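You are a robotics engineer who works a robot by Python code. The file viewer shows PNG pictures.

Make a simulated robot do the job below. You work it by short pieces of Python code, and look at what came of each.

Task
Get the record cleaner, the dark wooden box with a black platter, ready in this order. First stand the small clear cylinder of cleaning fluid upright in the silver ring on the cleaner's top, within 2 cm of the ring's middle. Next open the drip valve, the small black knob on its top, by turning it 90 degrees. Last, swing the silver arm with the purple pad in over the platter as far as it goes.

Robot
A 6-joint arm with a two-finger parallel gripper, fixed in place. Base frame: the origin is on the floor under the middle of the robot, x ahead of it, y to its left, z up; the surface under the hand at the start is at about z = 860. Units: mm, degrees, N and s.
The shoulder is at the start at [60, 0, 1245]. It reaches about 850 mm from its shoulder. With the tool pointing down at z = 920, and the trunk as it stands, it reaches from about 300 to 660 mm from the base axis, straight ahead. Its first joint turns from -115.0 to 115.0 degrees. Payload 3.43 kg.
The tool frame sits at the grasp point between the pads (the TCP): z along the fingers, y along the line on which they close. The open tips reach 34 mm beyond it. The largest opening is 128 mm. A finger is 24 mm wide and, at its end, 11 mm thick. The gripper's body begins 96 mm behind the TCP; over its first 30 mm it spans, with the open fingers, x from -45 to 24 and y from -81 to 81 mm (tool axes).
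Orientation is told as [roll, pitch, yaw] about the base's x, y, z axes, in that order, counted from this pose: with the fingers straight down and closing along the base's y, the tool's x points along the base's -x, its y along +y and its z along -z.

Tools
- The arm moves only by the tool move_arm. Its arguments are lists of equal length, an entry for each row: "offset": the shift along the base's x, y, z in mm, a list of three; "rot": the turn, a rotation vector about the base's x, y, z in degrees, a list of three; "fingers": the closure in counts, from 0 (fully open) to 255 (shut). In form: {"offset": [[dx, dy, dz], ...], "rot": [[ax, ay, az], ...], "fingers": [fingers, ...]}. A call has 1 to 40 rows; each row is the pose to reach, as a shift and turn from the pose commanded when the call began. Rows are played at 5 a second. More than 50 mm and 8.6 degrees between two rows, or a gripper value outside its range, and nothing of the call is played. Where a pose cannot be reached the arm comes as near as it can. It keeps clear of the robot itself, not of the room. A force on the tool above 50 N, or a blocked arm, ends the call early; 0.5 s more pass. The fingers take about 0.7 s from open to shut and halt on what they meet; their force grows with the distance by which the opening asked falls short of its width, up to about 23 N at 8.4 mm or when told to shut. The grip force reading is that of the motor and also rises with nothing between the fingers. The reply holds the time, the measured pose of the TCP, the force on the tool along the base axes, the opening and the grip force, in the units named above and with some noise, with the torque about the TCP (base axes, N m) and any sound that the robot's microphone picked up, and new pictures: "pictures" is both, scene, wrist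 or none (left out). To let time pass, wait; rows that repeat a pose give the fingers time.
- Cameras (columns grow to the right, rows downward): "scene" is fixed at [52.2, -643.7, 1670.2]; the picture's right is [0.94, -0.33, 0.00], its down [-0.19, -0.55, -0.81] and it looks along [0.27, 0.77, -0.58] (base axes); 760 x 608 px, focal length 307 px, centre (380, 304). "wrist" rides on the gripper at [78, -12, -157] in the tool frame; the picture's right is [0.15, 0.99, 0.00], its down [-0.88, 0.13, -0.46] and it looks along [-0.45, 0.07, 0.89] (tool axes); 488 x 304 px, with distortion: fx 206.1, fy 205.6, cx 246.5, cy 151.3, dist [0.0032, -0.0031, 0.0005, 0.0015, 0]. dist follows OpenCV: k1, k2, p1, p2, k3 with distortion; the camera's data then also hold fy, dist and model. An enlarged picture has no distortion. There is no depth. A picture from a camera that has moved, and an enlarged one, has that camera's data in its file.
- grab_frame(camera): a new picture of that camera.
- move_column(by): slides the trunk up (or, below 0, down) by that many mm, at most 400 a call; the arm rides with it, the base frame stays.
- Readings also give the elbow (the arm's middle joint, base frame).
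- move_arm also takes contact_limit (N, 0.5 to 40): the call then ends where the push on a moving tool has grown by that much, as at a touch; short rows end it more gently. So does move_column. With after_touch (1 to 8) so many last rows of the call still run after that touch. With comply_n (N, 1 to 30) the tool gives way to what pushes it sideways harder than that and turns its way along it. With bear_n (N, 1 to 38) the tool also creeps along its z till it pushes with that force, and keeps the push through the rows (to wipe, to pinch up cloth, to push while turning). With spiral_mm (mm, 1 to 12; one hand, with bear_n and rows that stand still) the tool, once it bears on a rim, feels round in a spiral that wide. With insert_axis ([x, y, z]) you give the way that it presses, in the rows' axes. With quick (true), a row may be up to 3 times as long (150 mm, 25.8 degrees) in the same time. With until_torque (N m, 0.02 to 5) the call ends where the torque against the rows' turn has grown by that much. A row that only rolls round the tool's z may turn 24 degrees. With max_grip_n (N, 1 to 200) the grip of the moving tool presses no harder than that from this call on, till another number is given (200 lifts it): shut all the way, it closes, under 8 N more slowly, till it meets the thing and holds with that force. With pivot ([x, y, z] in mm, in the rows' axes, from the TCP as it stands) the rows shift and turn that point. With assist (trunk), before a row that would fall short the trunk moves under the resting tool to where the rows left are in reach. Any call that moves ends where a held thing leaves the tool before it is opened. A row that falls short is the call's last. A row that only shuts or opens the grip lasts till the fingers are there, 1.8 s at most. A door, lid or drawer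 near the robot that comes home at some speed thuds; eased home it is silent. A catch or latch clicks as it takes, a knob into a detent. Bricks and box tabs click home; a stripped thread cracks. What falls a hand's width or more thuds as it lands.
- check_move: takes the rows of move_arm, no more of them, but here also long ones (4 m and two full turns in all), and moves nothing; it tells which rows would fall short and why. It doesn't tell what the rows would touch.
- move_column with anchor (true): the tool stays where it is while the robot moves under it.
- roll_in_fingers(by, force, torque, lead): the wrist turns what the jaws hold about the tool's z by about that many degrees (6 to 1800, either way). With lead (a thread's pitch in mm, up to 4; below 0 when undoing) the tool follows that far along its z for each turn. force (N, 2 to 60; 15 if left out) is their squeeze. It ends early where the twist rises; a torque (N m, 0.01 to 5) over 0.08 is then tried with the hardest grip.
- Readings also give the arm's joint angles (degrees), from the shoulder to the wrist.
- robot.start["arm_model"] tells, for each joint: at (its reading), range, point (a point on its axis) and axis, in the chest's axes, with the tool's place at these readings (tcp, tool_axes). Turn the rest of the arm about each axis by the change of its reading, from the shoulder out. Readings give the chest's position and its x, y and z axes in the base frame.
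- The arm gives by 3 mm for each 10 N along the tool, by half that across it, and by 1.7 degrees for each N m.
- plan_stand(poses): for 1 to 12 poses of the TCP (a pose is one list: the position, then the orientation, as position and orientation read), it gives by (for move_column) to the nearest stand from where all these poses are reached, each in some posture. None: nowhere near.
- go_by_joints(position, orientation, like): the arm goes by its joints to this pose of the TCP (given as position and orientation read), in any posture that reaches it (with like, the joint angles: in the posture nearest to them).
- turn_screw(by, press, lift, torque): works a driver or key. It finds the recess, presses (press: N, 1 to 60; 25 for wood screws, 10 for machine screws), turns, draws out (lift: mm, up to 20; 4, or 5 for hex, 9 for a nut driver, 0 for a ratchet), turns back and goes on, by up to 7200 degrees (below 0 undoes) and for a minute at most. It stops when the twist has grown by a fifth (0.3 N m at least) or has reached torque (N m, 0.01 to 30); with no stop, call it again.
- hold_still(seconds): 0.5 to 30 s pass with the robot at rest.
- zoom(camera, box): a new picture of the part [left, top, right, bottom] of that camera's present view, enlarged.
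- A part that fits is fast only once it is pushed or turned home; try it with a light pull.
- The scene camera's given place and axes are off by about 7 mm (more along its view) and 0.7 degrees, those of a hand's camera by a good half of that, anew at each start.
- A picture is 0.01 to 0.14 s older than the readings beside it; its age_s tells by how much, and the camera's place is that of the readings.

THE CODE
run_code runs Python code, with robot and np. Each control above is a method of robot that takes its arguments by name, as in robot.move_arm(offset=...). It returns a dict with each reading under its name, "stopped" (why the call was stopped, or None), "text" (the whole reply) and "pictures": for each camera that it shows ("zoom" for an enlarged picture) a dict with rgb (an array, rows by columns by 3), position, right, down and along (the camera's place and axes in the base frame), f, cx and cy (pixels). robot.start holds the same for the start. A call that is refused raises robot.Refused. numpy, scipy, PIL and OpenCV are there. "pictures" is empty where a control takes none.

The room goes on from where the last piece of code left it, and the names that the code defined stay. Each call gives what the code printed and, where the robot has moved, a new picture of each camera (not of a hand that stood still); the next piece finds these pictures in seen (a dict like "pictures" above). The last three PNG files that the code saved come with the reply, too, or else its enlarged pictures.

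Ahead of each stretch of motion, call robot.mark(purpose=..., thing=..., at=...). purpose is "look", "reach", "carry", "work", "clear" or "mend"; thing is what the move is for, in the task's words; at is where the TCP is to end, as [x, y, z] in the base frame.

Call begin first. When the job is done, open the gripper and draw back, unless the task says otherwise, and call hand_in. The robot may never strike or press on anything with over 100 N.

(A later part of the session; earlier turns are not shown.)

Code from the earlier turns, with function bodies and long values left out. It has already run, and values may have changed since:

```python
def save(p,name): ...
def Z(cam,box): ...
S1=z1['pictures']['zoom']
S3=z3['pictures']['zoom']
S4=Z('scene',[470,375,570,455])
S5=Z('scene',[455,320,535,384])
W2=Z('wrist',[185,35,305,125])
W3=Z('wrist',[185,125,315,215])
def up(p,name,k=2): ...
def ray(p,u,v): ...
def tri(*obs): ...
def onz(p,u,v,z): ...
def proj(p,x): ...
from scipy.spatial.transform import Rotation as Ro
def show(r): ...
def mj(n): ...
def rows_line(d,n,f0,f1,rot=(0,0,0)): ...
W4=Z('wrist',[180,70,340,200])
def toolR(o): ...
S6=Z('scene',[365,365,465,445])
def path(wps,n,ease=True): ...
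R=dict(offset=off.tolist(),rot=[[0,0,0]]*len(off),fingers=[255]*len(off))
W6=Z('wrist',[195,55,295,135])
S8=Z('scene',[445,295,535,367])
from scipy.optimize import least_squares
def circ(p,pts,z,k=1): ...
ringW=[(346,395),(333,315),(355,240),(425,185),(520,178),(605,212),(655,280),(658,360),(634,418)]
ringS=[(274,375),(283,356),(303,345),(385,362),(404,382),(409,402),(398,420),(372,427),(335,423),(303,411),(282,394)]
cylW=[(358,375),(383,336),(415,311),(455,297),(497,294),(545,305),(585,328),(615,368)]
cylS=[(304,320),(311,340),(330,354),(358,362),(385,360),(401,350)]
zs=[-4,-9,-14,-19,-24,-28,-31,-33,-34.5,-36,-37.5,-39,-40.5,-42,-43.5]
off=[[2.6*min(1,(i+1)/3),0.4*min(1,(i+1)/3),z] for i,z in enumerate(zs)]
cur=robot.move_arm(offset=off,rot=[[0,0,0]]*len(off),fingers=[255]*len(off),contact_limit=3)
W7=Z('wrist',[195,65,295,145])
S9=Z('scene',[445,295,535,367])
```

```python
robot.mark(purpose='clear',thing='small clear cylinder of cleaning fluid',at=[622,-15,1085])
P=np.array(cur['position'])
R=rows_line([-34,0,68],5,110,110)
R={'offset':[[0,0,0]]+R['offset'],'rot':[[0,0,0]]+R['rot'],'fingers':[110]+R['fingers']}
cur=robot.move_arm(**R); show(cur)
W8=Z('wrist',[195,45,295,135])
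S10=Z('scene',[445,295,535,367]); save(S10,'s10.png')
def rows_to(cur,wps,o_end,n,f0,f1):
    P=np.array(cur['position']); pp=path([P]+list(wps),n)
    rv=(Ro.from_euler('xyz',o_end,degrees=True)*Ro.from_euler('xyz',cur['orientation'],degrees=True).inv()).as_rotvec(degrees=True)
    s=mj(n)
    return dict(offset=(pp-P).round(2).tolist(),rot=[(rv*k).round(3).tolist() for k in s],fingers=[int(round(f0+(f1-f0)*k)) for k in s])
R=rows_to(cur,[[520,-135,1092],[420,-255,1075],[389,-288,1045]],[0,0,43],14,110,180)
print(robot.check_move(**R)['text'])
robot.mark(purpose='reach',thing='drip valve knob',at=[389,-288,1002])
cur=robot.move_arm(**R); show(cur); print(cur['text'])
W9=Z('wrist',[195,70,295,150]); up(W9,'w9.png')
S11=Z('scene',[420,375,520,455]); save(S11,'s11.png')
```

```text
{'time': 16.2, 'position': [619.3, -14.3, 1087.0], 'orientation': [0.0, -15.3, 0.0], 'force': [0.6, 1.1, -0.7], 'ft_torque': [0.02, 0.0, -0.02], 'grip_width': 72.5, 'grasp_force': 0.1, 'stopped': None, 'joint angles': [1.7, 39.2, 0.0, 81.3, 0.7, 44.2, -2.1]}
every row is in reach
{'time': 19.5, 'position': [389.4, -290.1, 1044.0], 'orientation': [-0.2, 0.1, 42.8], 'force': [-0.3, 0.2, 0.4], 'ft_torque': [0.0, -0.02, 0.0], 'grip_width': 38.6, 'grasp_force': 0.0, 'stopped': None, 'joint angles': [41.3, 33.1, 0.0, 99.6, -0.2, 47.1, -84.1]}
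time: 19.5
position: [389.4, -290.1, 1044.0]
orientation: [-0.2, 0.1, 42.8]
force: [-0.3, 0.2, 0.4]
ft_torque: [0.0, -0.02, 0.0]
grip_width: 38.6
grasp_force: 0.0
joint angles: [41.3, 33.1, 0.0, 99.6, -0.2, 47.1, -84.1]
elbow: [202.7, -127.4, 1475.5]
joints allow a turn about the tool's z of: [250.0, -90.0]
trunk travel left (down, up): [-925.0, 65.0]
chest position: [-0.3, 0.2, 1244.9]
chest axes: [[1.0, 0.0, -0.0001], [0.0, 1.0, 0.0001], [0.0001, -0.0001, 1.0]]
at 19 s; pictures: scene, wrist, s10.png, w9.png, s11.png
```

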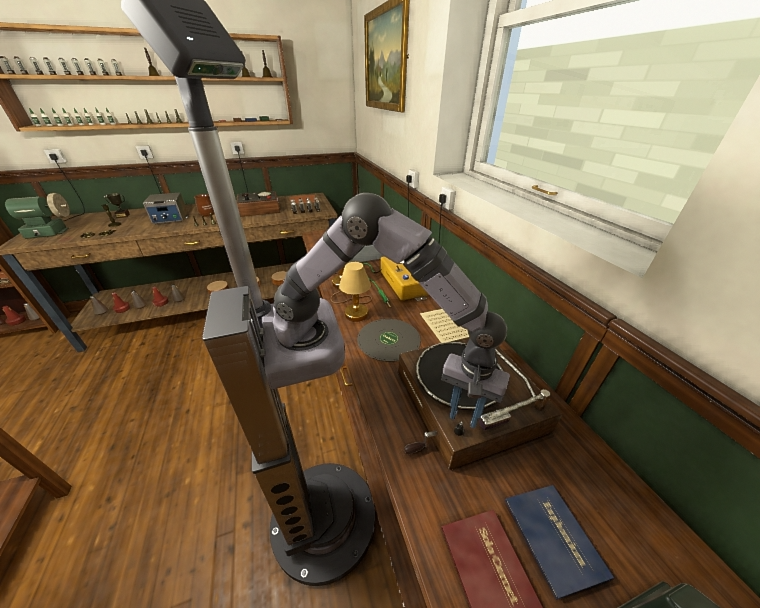

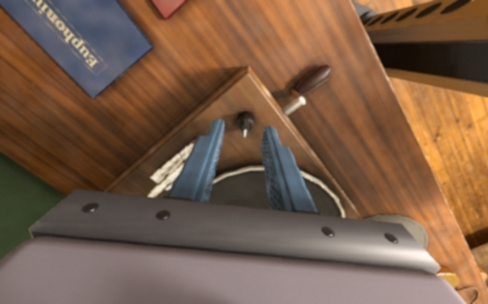

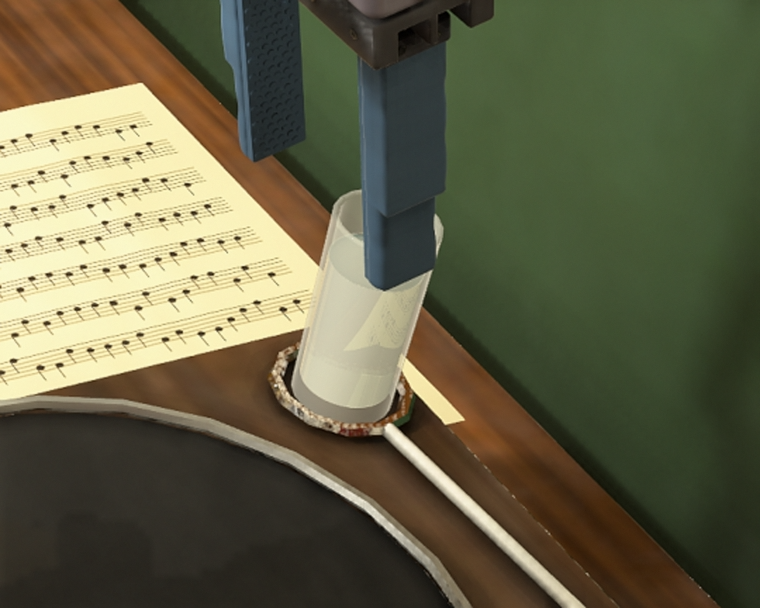

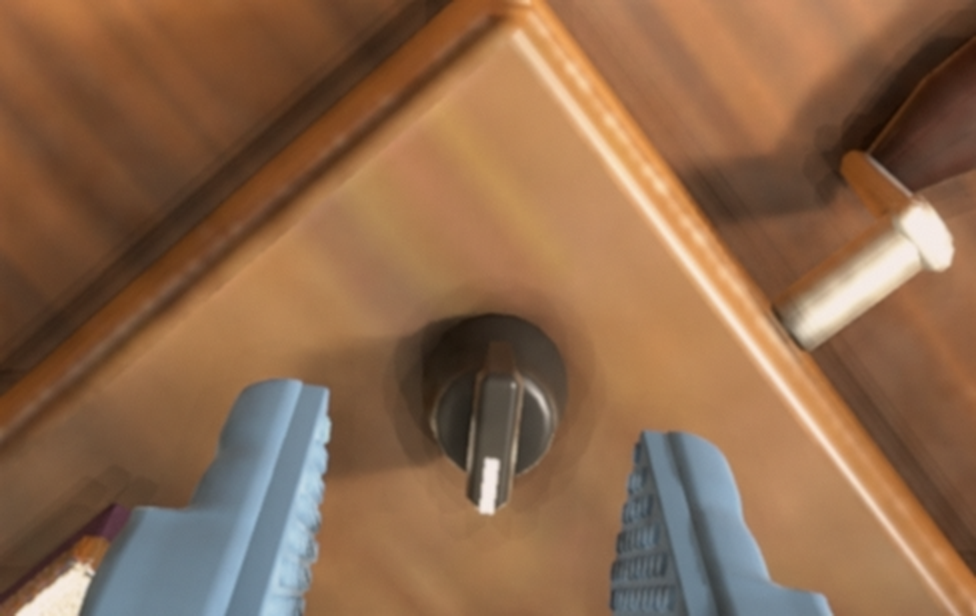

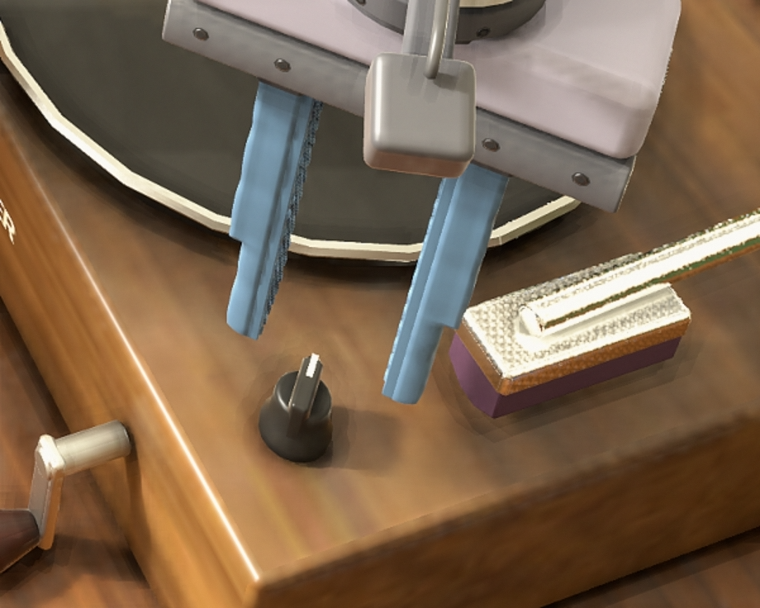

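```python
T=toolR(cur['orientation']);P=np.array(cur['position'])
for y in (-19.3,19.3): print(y,proj(W9,P+T@[12,y,34])*2, proj(S11,P+T@[12,y,34]))
def fix(p,du=-0.0150,dv=0.0):
    q=dict(p); q['cx']=p['cx']+du*p['f']; q['cy']=p['cy']+dv*p['f']; return q
W9c=fix(W9);W2c=fix(W2);W3c=fix(W3)
for y in (-19.3,19.3): print(y,proj(W9c,P+T@[12,y,34])*2)
print('tip',tri((W9c,487/2,513/2),(W2c,257/2,516/2)),tri((W9c,487/2,513/2),(S11,316,354)))
for z in (974,977,980):
    a=onz(W9c,500/2,378/2,z);b=onz(W9c,487/2,513/2,z);print(z,a,b,(a+b)/2,np.degrees(np.arctan2(*(b-a)[[1,0]])))
top=[(432,420),(443,386),(468,367),(525,375),(550,400),(556,425),(545,455),(520,474),(465,472),(442,452)]
bot=[(423,372),(437,338),(465,318),(497,313),(530,322),(555,345),(566,378)]
for z in (962,965,968,971): print('top',z,circ(W9c,top,z,2))
for z in (950,952): print('bot',z,circ(W9c,bot,z,2))
print('corner',onz(W9c,517/2,30/2,950))
```

```text
-19.3 [368.2 385.4] [374.3 383.6]
19.3 [671.6 429. ] [254.1 332.9]
-19.3 [344.6 385.4]
19.3 [648. 429.]
tip (array([ 400. , -275.6,  973. ]), [0.2, 0.2]) (array([ 401.9, -275.2,  969.2]), [1.1, 1.1])
974 [ 385.  -291.7  974. ] [ 400.  -275.9  974. ] [ 392.5 -283.8  974. ] 46.4878675288278
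977 [ 384.4 -292.5  977. ] [ 399.2 -276.9  977. ] [ 391.8 -284.7  977. ] 46.50743575877499
980 [ 383.8 -293.3  980. ] [ 398.4 -277.9  980. ] [ 391.1 -285.6  980. ] 46.52752544221306
top 962 (array([ 392.7, -283.4,    9.7]), np.float64(0.5))
top 965 (array([ 392. , -284.3,    9.6]), np.float64(0.4))
top 968 (array([ 391.4, -285.1,    9.5]), np.float64(0.5))
top 971 (array([ 390.7, -286. ,    9.3]), np.float64(0.4))
bot 950 (array([ 391. , -285.3,   11.8]), np.float64(0.1))
bot 952 (array([ 390.6, -285.8,   11.7]), np.float64(0.1))
corner [ 354.4 -326.   950. ]
at 19 s; pictures: none, as the robot has not moved
```

```python
print(onz(S11,288,419,950))
R=rows_to(cur,[[390.7,-285.6,1025],[390.7,-285.2,1004.5]],[0,0,45.7],5,180,205)
cur=robot.move_arm(**R,contact_limit=6); show(cur)
if not cur['stopped']:
    cur=robot.move_arm(offset=[[0,0,0]],rot=[[0,0,0]],fingers=[255],max_grip_n=20); show(cur)
W10=Z('wrist',[200,90,290,162]); up(W10,'w10.png')
S12=Z('scene',[420,385,500,449]); save(S12,'s12.png')
```

```text
[ 390.  -284.2  950. ]
{'time': 21.9, 'position': [391.6, -283.7, 1004.7], 'orientation': [0.4, 0.5, 45.9], 'force': [0.1, -1.1, -0.4], 'ft_torque': [0.01, 0.02, -0.02], 'grip_width': 24.8, 'grasp_force': 0.0, 'stopped': None, 'joint angles': [40.3, 37.9, 0.0, 100.2, -0.5, 42.3, -85.8]}
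{'time': 22.9, 'position': [392.5, -282.9, 1005.7], 'orientation': [0.1, 0.2, 45.3], 'force': [-0.1, 0.3, 2.3], 'ft_torque': [0.03, -0.04, -0.24], 'grip_width': 6.7, 'grasp_force': 21.4, 'stopped': None, 'joint angles': [40.4, 37.5, 0.0, 100.6, -0.3, 42.0, -85.4]}
at 23 s; pictures: scene, wrist, w10.png, s12.png
```

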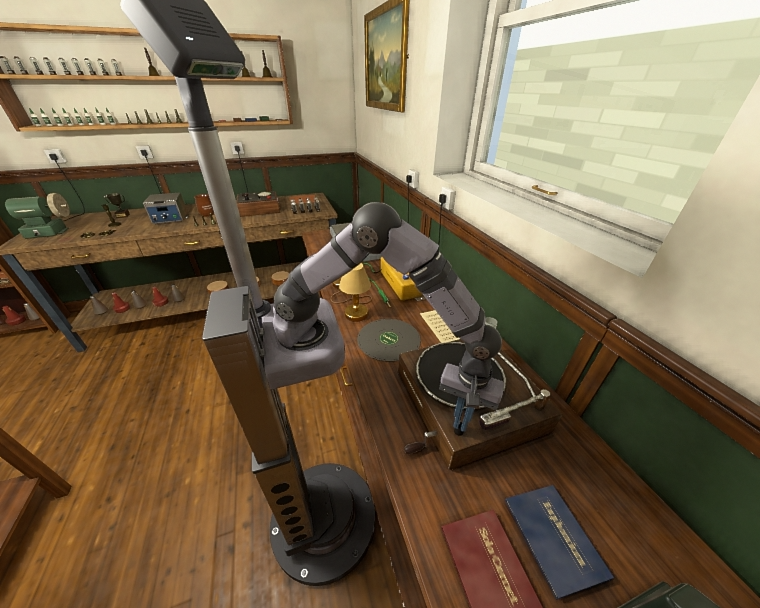

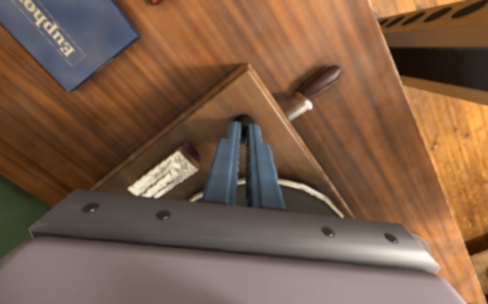

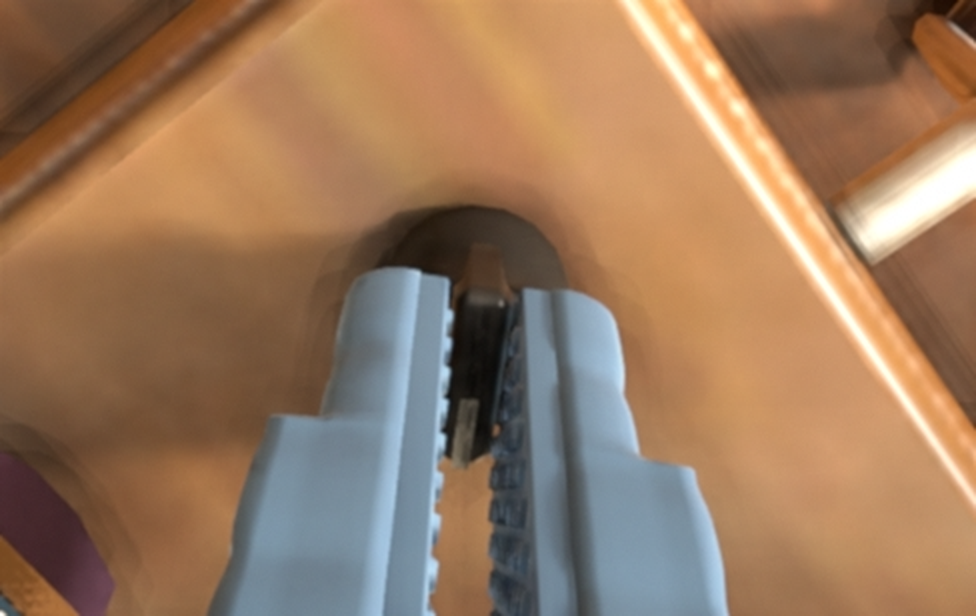

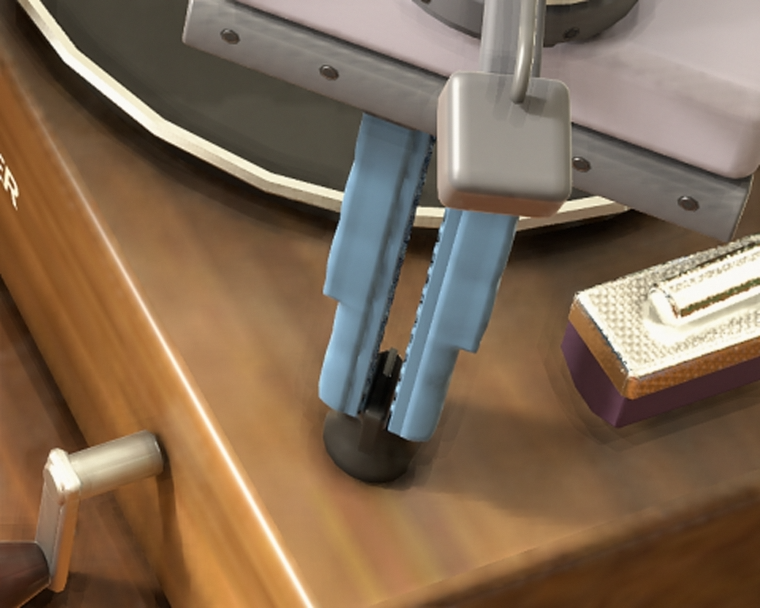

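```python
W10c=fix(W10,-0.018)
print(circ(W10c,[(388,258),(405,233),(435,213),(470,206),(505,212),(535,230),(558,258),(566,285)],950,2))
piv=[-1.7,-1.9,0]
ang=[-2,-5,-10,-17,-25,-33,-41,-49,-57,-65,-72,-78,-83,-87,-89.5,-91]
robot.mark(purpose='work',thing='drip valve knob',at=[392,-286,1005])
cur=robot.move_arm(offset=[[0,0,0]]*len(ang),rot=[[0,0,a] for a in ang],fingers=[255]*len(ang),until_torque=0.5,pivot=piv); show(cur); print(cur['text'])
W11=Z('wrist',[200,90,290,162]); up(W11,'w11.png')
S13=Z('scene',[420,385,500,449]); save(S13,'s13.png')
```

```text
(array([ 390.2, -283.8,   11.9]), np.float64(0.1))
{'time': 26.3, 'position': [391.8, -286.6, 1005.7], 'orientation': [0.1, 0.1, -45.0], 'force': [0.4, 1.0, 5.6], 'ft_torque': [0.03, -0.04, 0.06], 'grip_width': 7.0, 'grasp_force': 21.2, 'stopped': None, 'joint angles': [40.9, 37.9, 0.0, 99.9, 0.1, 42.3, 4.1]}
time: 26.3
position: [391.8, -286.6, 1005.7]
orientation: [0.1, 0.1, -45.0]
force: [0.4, 1.0, 5.6]
ft_torque: [0.03, -0.04, 0.06]
grip_width: 7.0
grasp_force: 21.2
joint angles: [40.9, 37.9, 0.0, 99.9, 0.1, 42.3, 4.1]
elbow: [219.0, -137.0, 1458.5]
joints allow a turn about the tool's z of: [170.0, -170.0]
trunk travel left (down, up): [-925.0, 65.0]
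chest position: [-0.8, 0.6, 1245.0]
chest axes: [[1.0, 0.0, 0.0004], [0.0, 1.0, -0.0003], [-0.0004, 0.0003, 1.0]]
heard: click
at 26 s; pictures: scene, wrist, w11.png, s13.png
```

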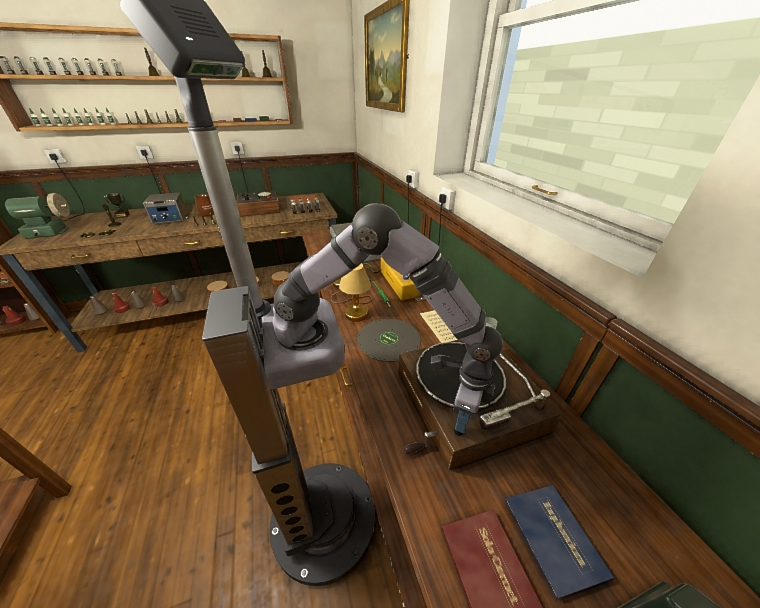

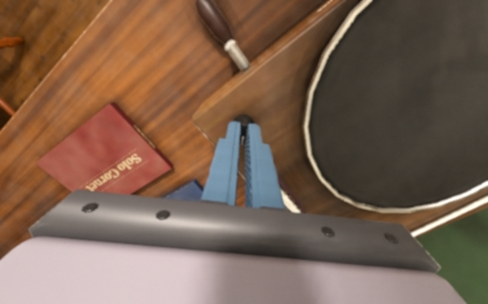

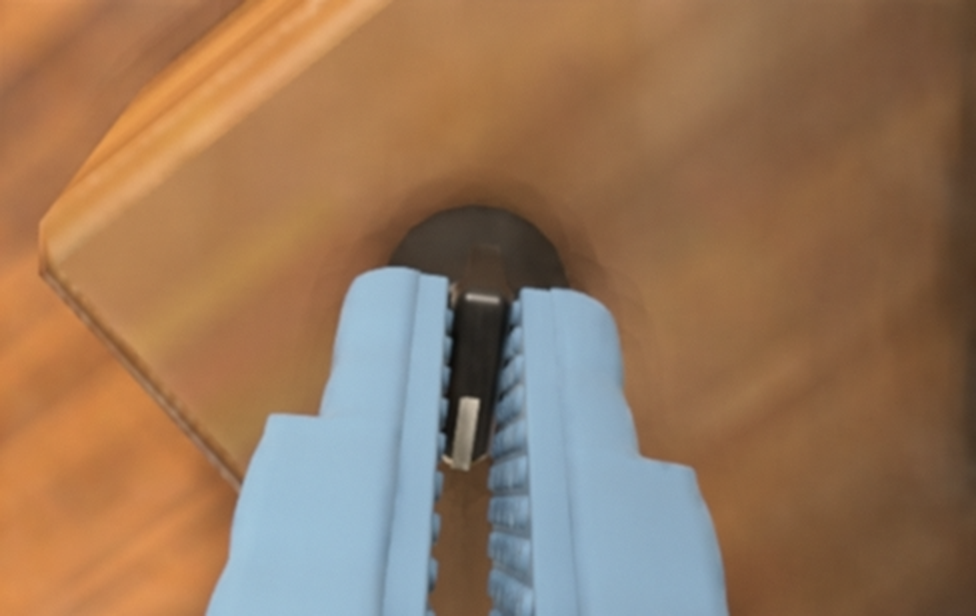

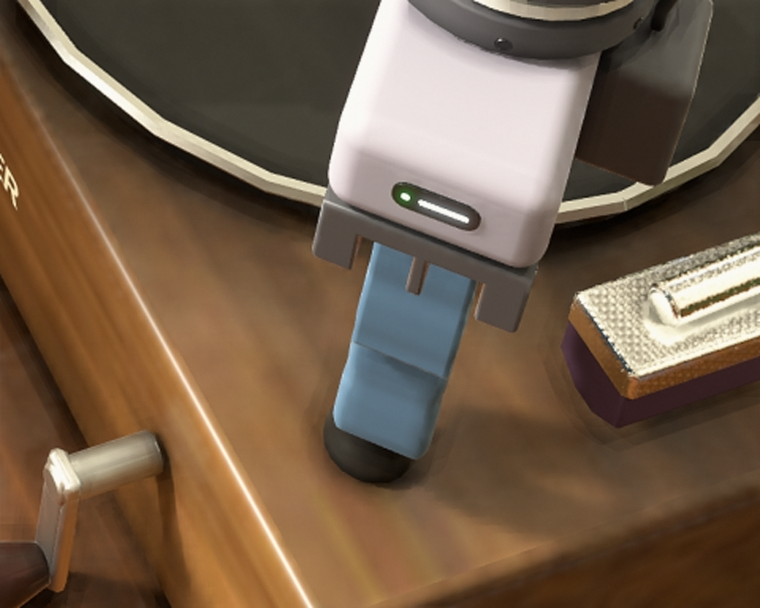

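```python
robot.mark(purpose='clear',thing='drip valve knob',at=[392,-287,1035])
cur=robot.move_arm(offset=[[0,0,0],[0,0,8],[0,0,21],[1,0,30]],rot=[[0,0,0]]*4,fingers=[205]*4); show(cur)
W12=Z('wrist',[200,80,290,152]); up(W12,'w12.png')
R=rows_to(cur,[[425,-291,1058],[484,-299,1062]],[0,0,2],9,205,150)
robot.mark(purpose='reach',thing='silver arm with the purple pad',at=[484,-299,1014])
cur=robot.move_arm(**R); show(cur)
W13=Z('wrist',[165,70,325,200]); up(W13,'w13.png')
S14=Z('scene',[445,365,565,461]); save(S14,'s14.png')
```

```text
{'time': 28.1, 'position': [392.9, -285.7, 1035.6], 'orientation': [0.1, 0.1, -45.0], 'force': [0.4, -0.9, -0.3], 'ft_torque': [-0.01, -0.02, -0.01], 'grip_width': 25.0, 'grasp_force': 0.0, 'stopped': None, 'joint angles': [40.7, 34.5, 0.0, 99.3, 0.1, 46.3, 4.3]}
{'time': 30.2, 'position': [484.7, -298.8, 1062.4], 'orientation': [0.1, 0.3, 1.9], 'force': [0.0, -0.1, 0.5], 'ft_torque': [0.03, -0.02, 0.02], 'grip_width': 53.0, 'grasp_force': 0.1, 'stopped': None, 'joint angles': [35.1, 45.9, 0.0, 72.6, -0.1, 61.7, -37.0]}
at 30 s; pictures: scene, wrist, w12.png, w13.png, s14.png
```

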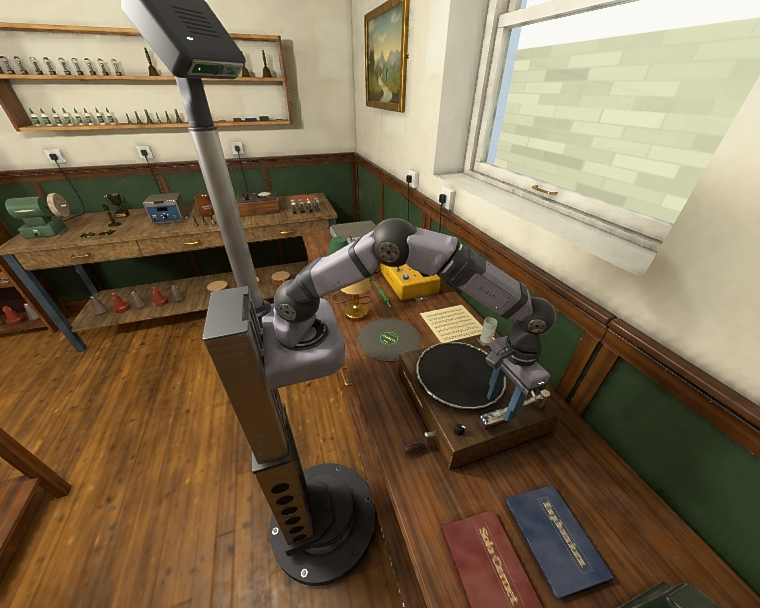

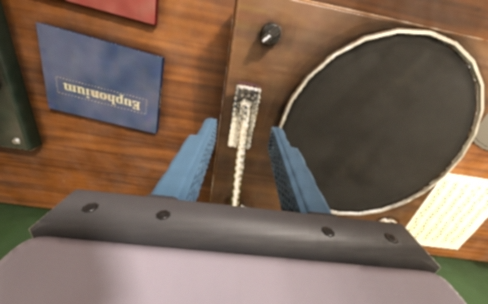

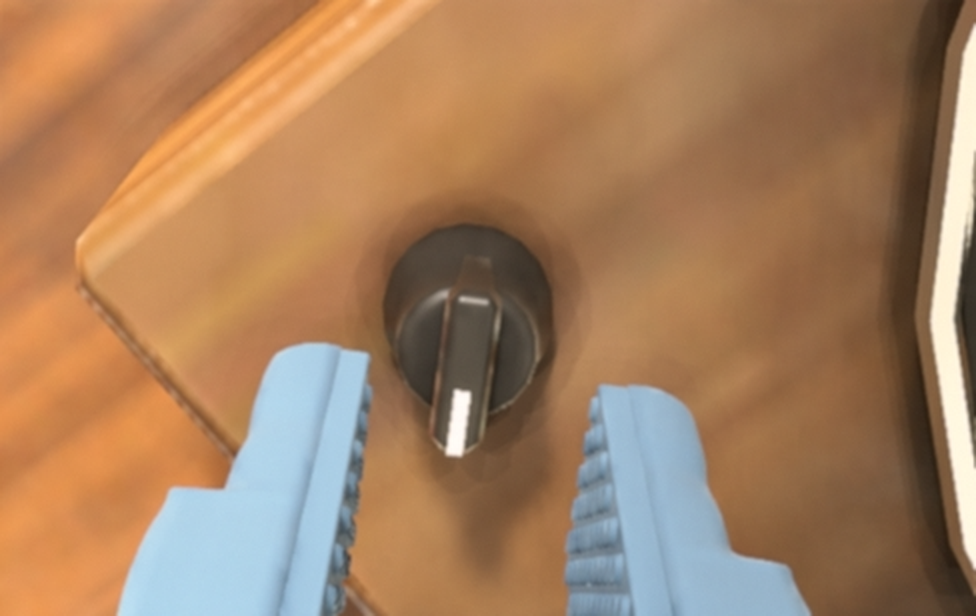

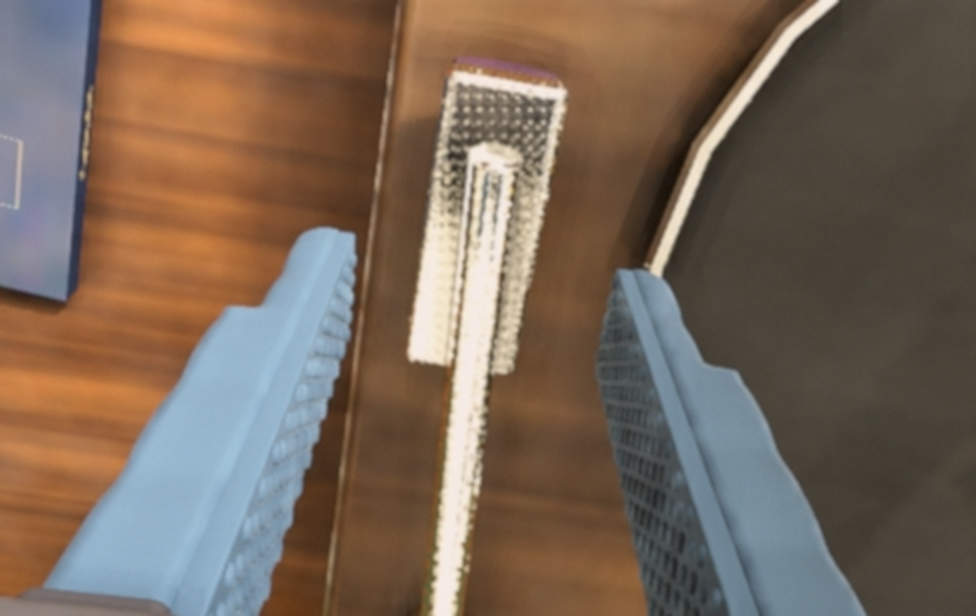

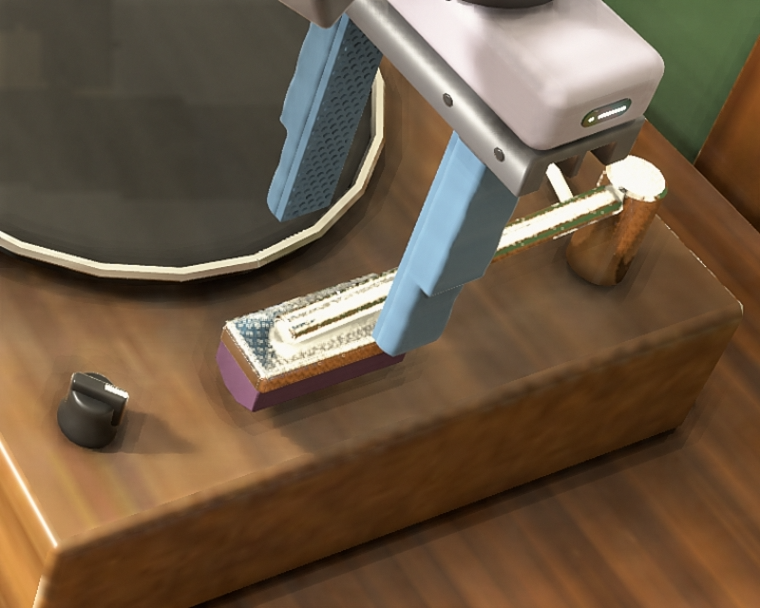

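```python
T=toolR(cur['orientation']);P=np.array(cur['position'])
SC={id(x) for x in (S1,S3,S4,S5,S6,S8,S11,S14)}
def adj(p,a):
    q=dict(p);M=np.c_[p['right'],p['down'],p['along']]
    q['position']=p['position']+M@a[:3];M2=M@Ro.from_rotvec(a[3:],degrees=True).as_matrix()
    q['right'],q['down'],q['along']=M2.T;return q
def pr(p,x):
    r=x-p['position'];zz=r@p['along']
    return np.array([p['cx']+p['f']*(r@p['right'])/zz,p['cy']+p['f']*(r@p['down'])/zz]),zz
h=lambda p,u,v:(p,u/2,v/2)
obs={'ring':[(S5,288,197),h(W3,782,518),h(W6,497,325)],
'knobbase':[(S3,523,350),h(W2,247,468),h(W9,495,380),h(W12,468,305)],
'tip':[(S3,543,278),h(W2,257,516),h(W9,487,513)],
'post':[(S4,573,137),h(W3,141,505)],
'postbot':[(S4,526,238)],
'FL':[(S4,122,378),h(W3,102,30),h(W13,450,72),(S14,262,378)],
'FR':[(S4,80,313),h(W3,182,36),h(W13,566,90),(S14,225,322)],
'BL':[(S4,310,316),h(W3,98,213),h(W13,409,360)],
'BR':[h(W3,173,220),h(W13,513,374)],
'rodend':[(S4,150,318),h(W3,136,80),h(W13,495,155)],
'corner':[(S3,486,507),h(W2,131,346),h(W9,517,28)],
'pj':[h(W6,322,322),h(W3,720,518),(S8,388,427)],
'cyltop':[(S3,121,190),h(W2,589,203),h(W4,436,242)],
'cylbot':[(S3,108,338),h(W2,577,180),h(W4,442,75)]}
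obs.pop('postbot')
known=[(h(W13,355,234),P+T@[12,-26.5,34]),(h(W13,617,269),P+T@[12,26.5,34]),
((S14,283,222),P+T@[12,26.5,34]),((S14,386,356),P+T@[12,-37.5,34])]
T9=toolR([-0.2,0.1,42.8]);P9=np.array([389.4,-290.1,1044.0])
known+=[(h(W9,329,390),P9+T9@[12,-19.3,34]),(h(W9,644,433),P9+T9@[12,19.3,34]),((S11,384,396),P9+T9@[12,-19.3,34]),((S11,260,337),P9+T9@[12,19.3,34]),((S8,357,329),np.array([653,-14.7,985]))]
names=list(obs); X0=np.array([tri(*obs[n])[0] for n in names])
def res(a):
    r=[a[:3]/7,a[3:6]/0.7,a[6:9]/4,a[9:12]/0.4];X=a[12:].reshape(-1,3)
    def e(o,x,s=1.0):
        p=adj(o[0],a[:6] if id(o[0]) in SC else a[6:12]);uv,zz=pr(p,x);return (uv-o[1:])*zz/p['f']/s
    for n,x in zip(names,X):
        for o in obs[n]: r.append(e(o,x))
    for o,x in known: r.append(e(o,x))
    r.append([X[names.index('cylbot')][2]-860, X[names.index('knobbase')][2]-950.5])
    return np.concatenate(r)
sol=least_squares(res,np.r_[np.zeros(12),X0.ravel()],loss='soft_l1');a=sol.x
print(a[:12].round(2),np.sqrt(np.mean(sol.fun**2)))
for n,x in zip(names,a[12:].reshape(-1,3)):print(n,x.round(1))
cs=lambda p:adj(p,a[:6]); cw=lambda p:adj(p,a[6:12])
print('post foot',circ(cs(S4),[(490,232),(495,250),(510,262),(530,267),(550,263)],950))
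print('post top',onz(cs(S4),573,137,1004))
c,d=ray(cs(S4),116,417);print('pad bottom corner',c+d*(-312-c[1])/d[1])
rimS=[(130,190),(135,235),(170,290),(235,335),(305,353),(375,351),(435,330),(474,285),(480,230),(455,175),(410,130),(350,102),(225,95),(165,122)]
rimW=[(330,10),(298,65),(284,145),(288,225),(312,292),(358,352),(420,402),(495,434),(570,448),(650,449),(730,432),(800,401),(860,358)]
for z in (958,962,966,970): print(z,circ(cs(S1),rimS,z),circ(cw(W3),rimW,z,2))
W12c=cw(W12);p1=onz(W12c,474/2,299/2,977);p2=onz(W12c,454/2,456/2,977);print('knob dir',np.degrees(np.arctan2(*(p2-p1)[[1,0]])))
```

```text
[ 2.68  1.34 -3.81  0.22 -0.54 -0.5   3.18 -1.03 -0.47 -0.14  0.16  0.31] 0.5591850275662414
ring [653.  -14.1 953.8]
knobbase [ 390.2 -285.1  950.7]
tip [ 398.1 -277.1  978.2]
post [ 638.5 -289.2 1007.9]
FL [ 444.1 -312.2  993.6]
FR [ 444.3 -286.   992.4]
BL [ 516.1 -311.9  993.4]
BR [ 514.7 -284.9  995.2]
rodend [ 459.6 -299.5 1000.4]
corner [ 353.6 -326.6  947.6]
pj [656.5 -41.5 954.4]
cyltop [ 287.5 -180.4  946.3]
cylbot [ 285.7 -181.   858.9]
post foot (array([ 637.2, -289.9,   10.6]), np.float64(0.5))
post top [ 642.4 -286.9 1004. ]
pad bottom corner [ 446.09697708 -312.          970.07320981]
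958 (array([ 494.2, -114.4,  132.8]), np.float64(3.4)) (array([ 493.5, -118.4,  132.3]), np.float64(1.3))
962 (array([ 491.7, -117.3,  132. ]), np.float64(3.3)) (array([ 491.5, -119.2,  131.2]), np.float64(1.3))
966 (array([ 489.3, -120.4,  131.3]), np.float64(3.4)) (array([ 489.5, -120. ,  130.2]), np.float64(1.3))
970 (array([ 486.8, -123.3,  130.6]), np.float64(3.4)) (array([ 487.6, -120.8,  129. ]), np.float64(1.2))
knob dir -44.241159875731384
at 30 s; pictures: none, as the robot has not moved
```

```python
R=rows_to(cur,[[484.4,-298.8,1040],[484,-298.8,1016]],[0,0,0.3],5,150,165)
cur=robot.move_arm(**R); show(cur)
cur=robot.move_arm(offset=[[0,0,0]],rot=[[0,0,0]],fingers=[255],max_grip_n=7); show(cur)
W14=Z('wrist',[185,70,305,170]); up(W14,'w14.png')
S15=Z('scene',[445,365,565,461]); save(S15,'s15.png')
```

```text
{'time': 32.0, 'position': [482.8, -299.8, 1014.5], 'orientation': [0.0, 0.0, 0.2], 'force': [-0.3, -0.3, 0.1], 'ft_torque': [0.01, 0.0, 0.06], 'grip_width': 46.0, 'grasp_force': 0.1, 'stopped': None, 'joint angles': [35.3, 49.9, 0.0, 74.8, 0.0, 55.3, -35.6]}
{'time': 33.6, 'position': [482.9, -299.9, 1014.4], 'orientation': [0.0, 0.0, 0.1], 'force': [0.2, -1.0, -0.1], 'ft_torque': [0.02, 0.0, -0.06], 'grip_width': 27.9, 'grasp_force': 7.0, 'stopped': None, 'joint angles': [35.3, 49.9, 0.0, 74.9, 0.0, 55.3, -35.4]}
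at 34 s; pictures: scene, wrist, w14.png, s15.png
```

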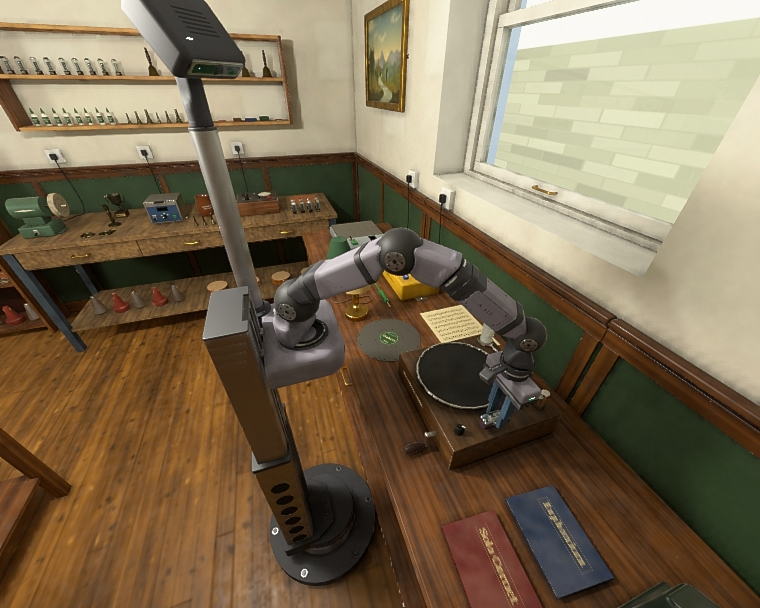

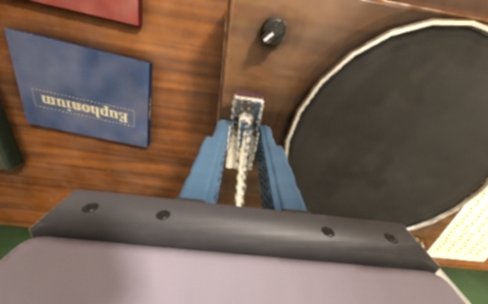

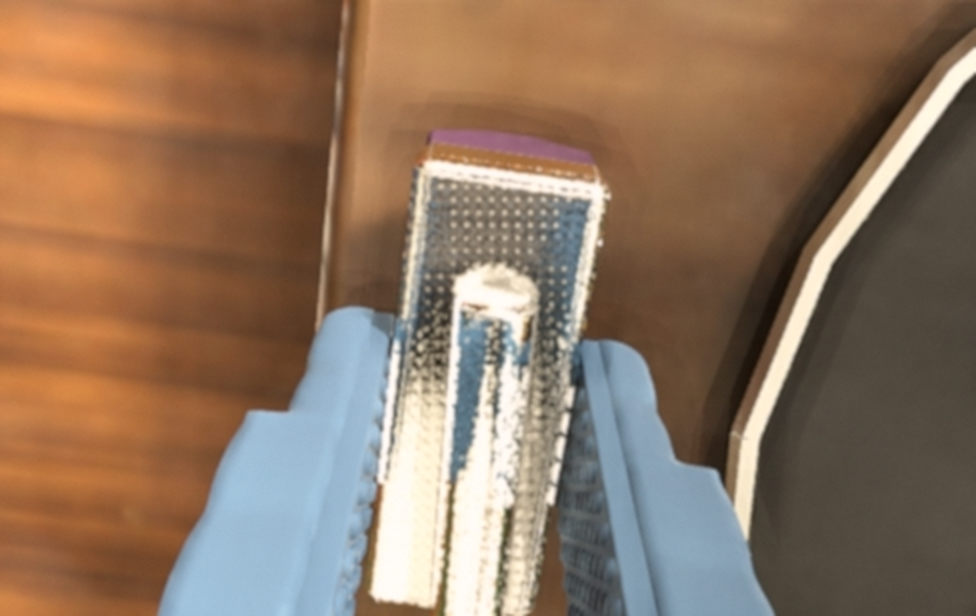

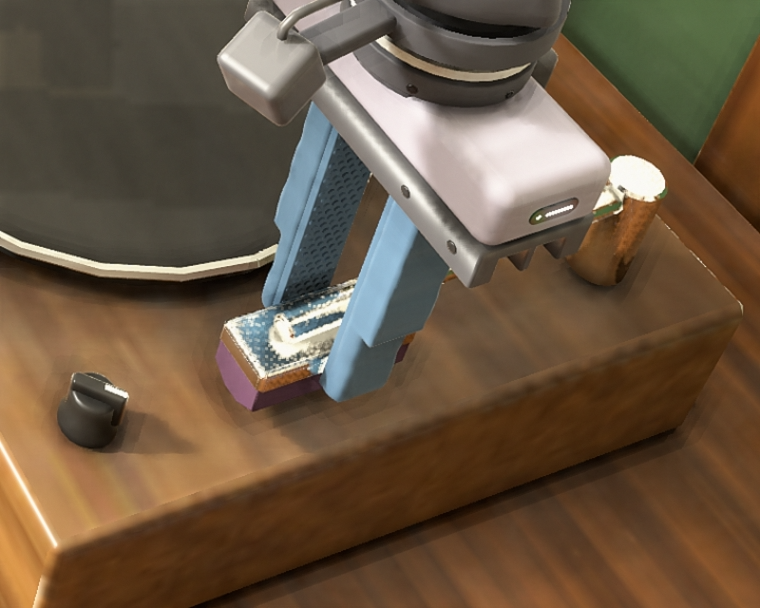

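```python
PIV=np.array([638,-289.5]);P=np.array(cur['position']);Pa=P.copy()
piv=[*(PIV-P[:2]).round(1).tolist(),0]
ang=[1,3]+[3+2.5*i for i in range(1,13)]
ang+= [ang[-1]+1.1*i for i in range(1,41-len(ang))]
print(ang[-1],len(ang))
R=dict(offset=[[0,0,0]]*len(ang),rot=[[0,0,-x] for x in ang],fingers=[255]*len(ang),pivot=piv)
robot.mark(purpose='work',thing='silver arm with the purple pad',at=[540,-169,1014])
cur=robot.move_arm(**R,contact_limit=7); show(cur); print(cur['text'])
W15=Z('wrist',[185,70,305,170]); up(W15,'w15.png')
S16=Z('scene',[405,310,575,446]); save(S16,'s16.png')
```

```text
61.6 40
{'time': 39.4, 'position': [510.5, -200.9, 1014.5], 'orientation': [0.0, -0.3, -39.5], 'force': [0.1, -2.6, 0.0], 'ft_torque': [-0.03, 0.05, 0.17], 'grip_width': 28.2, 'grasp_force': 7.4, 'stopped': "stopped in row 22: the force on the tool changed by as much as was asked; the commanded pose now lies on the row's line, as far along as the tool got", 'joint angles': [24.0, 45.2, 0.0, 83.9, -0.1, 50.8, 15.6]}
time: 39.4
position: [510.5, -200.9, 1014.5]
orientation: [0.0, -0.3, -39.5]
force: [0.1, -2.6, 0.0]
ft_torque: [-0.03, 0.05, 0.17]
grip_width: 28.2
grasp_force: 7.4
joint angles: [24.0, 45.2, 0.0, 83.9, -0.1, 50.8, 15.6]
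elbow: [275.8, -93.5, 1430.5]
joints allow a turn about the tool's z of: [150.0, -190.0]
trunk travel left (down, up): [-925.0, 65.0]
chest position: [-0.6, -0.2, 1244.9]
chest axes: [[1.0, 0.0, 0.0002], [0.0, 1.0, 0.0005], [-0.0002, -0.0005, 1.0]]
heard: click
stopped in row 22: the force on the tool changed by as much as was asked; the commanded pose now lies on the row's line, as far along as the tool got
at 39 s; pictures: scene, wrist, w15.png, s16.png
```

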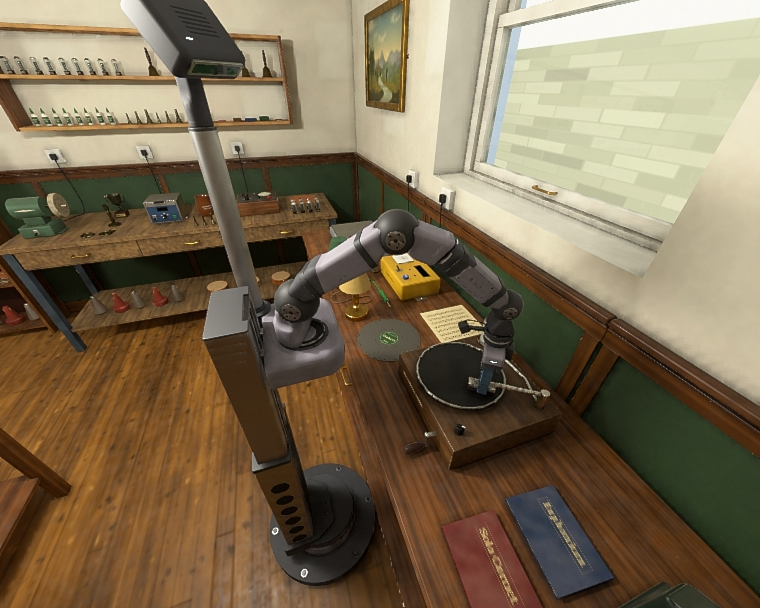

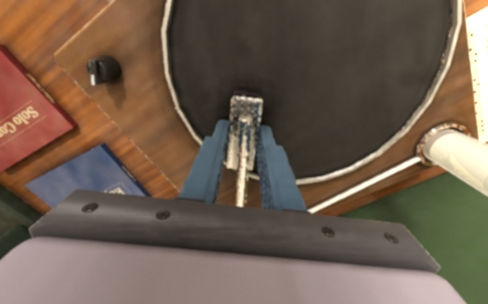

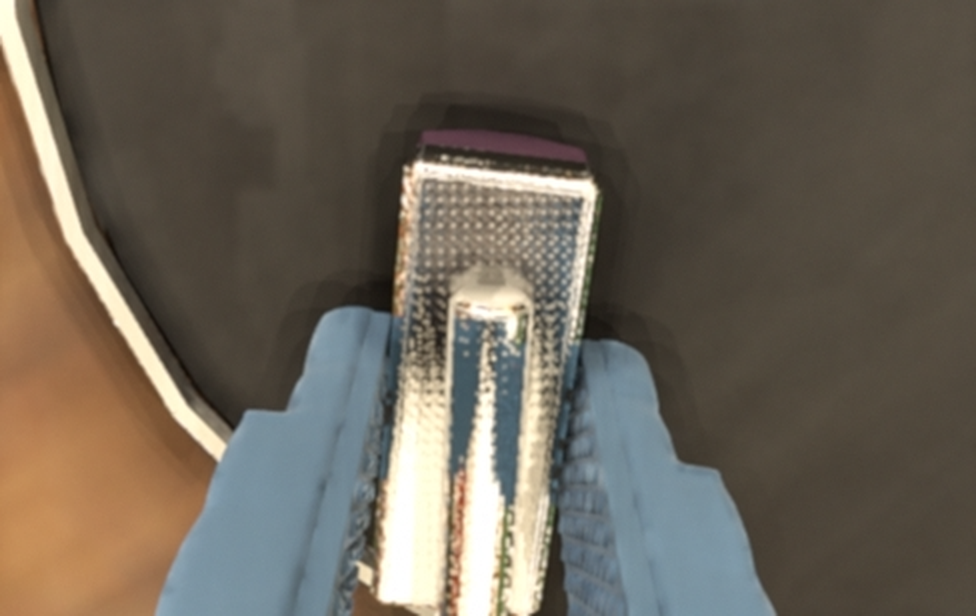

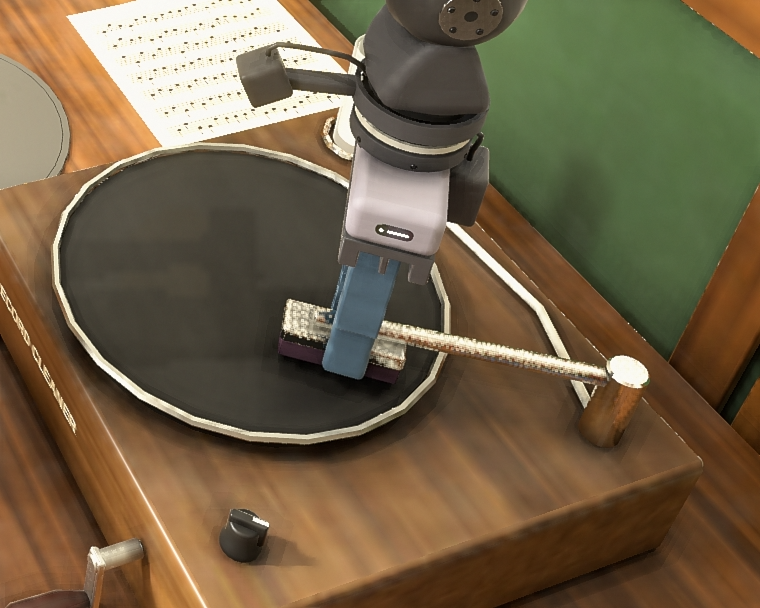

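```python
robot.mark(purpose='clear',thing='silver arm with the purple pad',at=[470,-200,1150])
P=np.array(cur['position'])
pp=path([P,P+[0,0,45],P+[-12,0,95],P+[-40,0,136]],8)-P
R=dict(offset=[[0,0,0]]+pp.round(2).tolist(),rot=[[0,0,0]]*9,fingers=[150,150,150,150,120,80,40,10,0])
cur=robot.move_arm(**R,max_grip_n=200); show(cur); print(cur['text'])
W16=Z('wrist',[110,20,450,230]); up(W16,'w16.png')
S17=Z('scene',[405,305,575,441]); save(S17,'s17.png')
S18=Z('scene',[445,295,535,367]); save(S18,'s18.png')
```

```text
{'time': 41.9, 'position': [470.6, -199.5, 1150.1], 'orientation': [0.0, -0.1, -40.4], 'force': [0.4, -0.7, 0.4], 'ft_torque': [0.02, -0.02, -0.01], 'grip_width': 128.0, 'grasp_force': 0.1, 'stopped': None, 'joint angles': [26.0, 26.9, 0.0, 87.5, -0.1, 65.5, 14.5]}
time: 41.9
position: [470.6, -199.5, 1150.1]
orientation: [0.0, -0.1, -40.4]
force: [0.4, -0.7, 0.4]
ft_torque: [0.02, -0.02, -0.01]
grip_width: 128.0
grasp_force: 0.1
joint angles: [26.0, 26.9, 0.0, 87.5, -0.1, 65.5, 14.5]
elbow: [210.5, -70.7, 1496.3]
joints allow a turn about the tool's z of: [150.0, -180.0]
trunk travel left (down, up): [-925.0, 65.0]
chest position: [-0.5, 0.3, 1244.9]
chest axes: [[1.0, 0.0, 0.0001], [0.0, 1.0, 0.0], [-0.0001, 0.0, 1.0]]
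at 42 s; pictures: scene, wrist, w16.png, s17.png, s18.png
```

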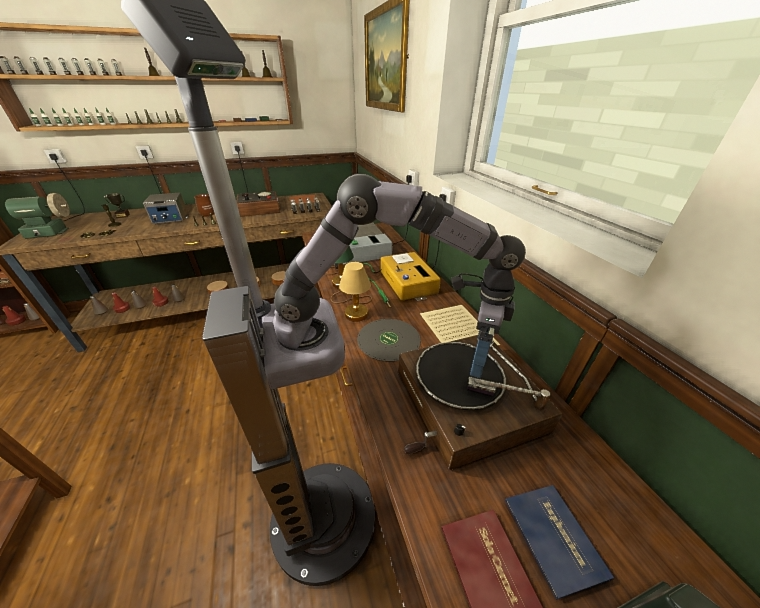

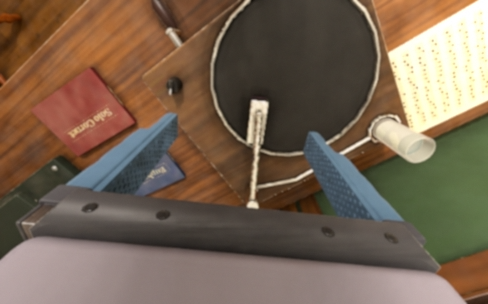

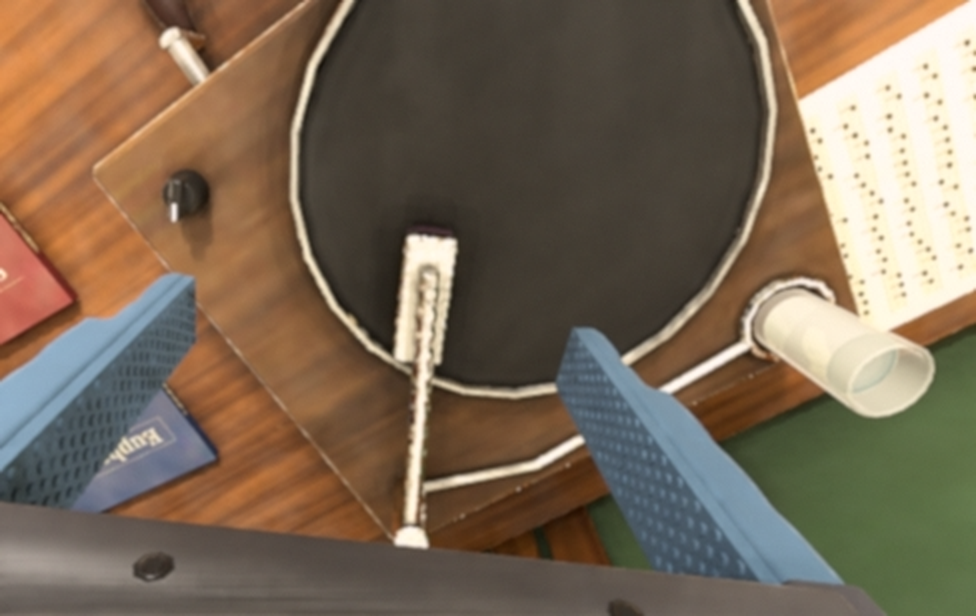

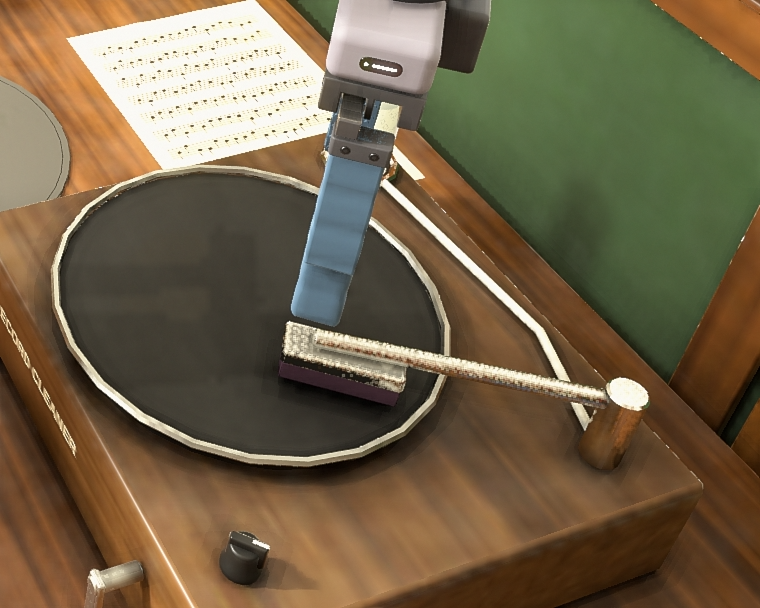

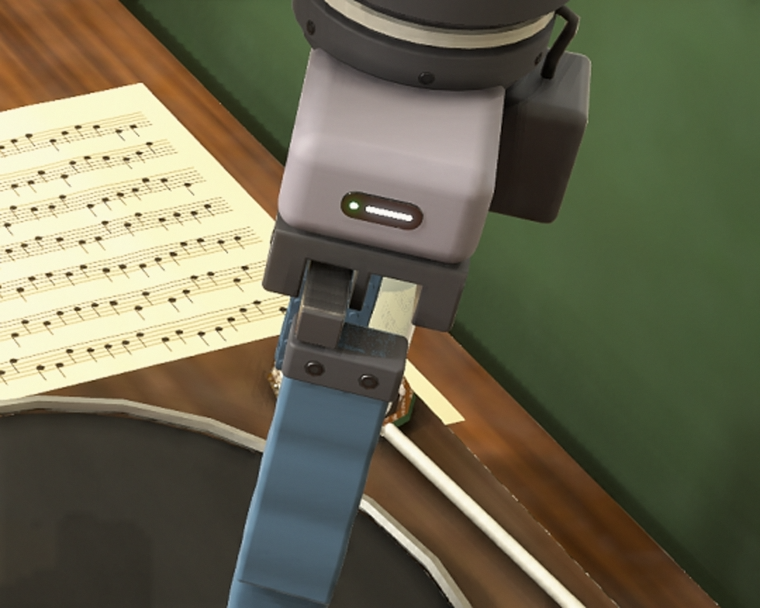

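Request:
hand_in()

```text
Handed in.
```

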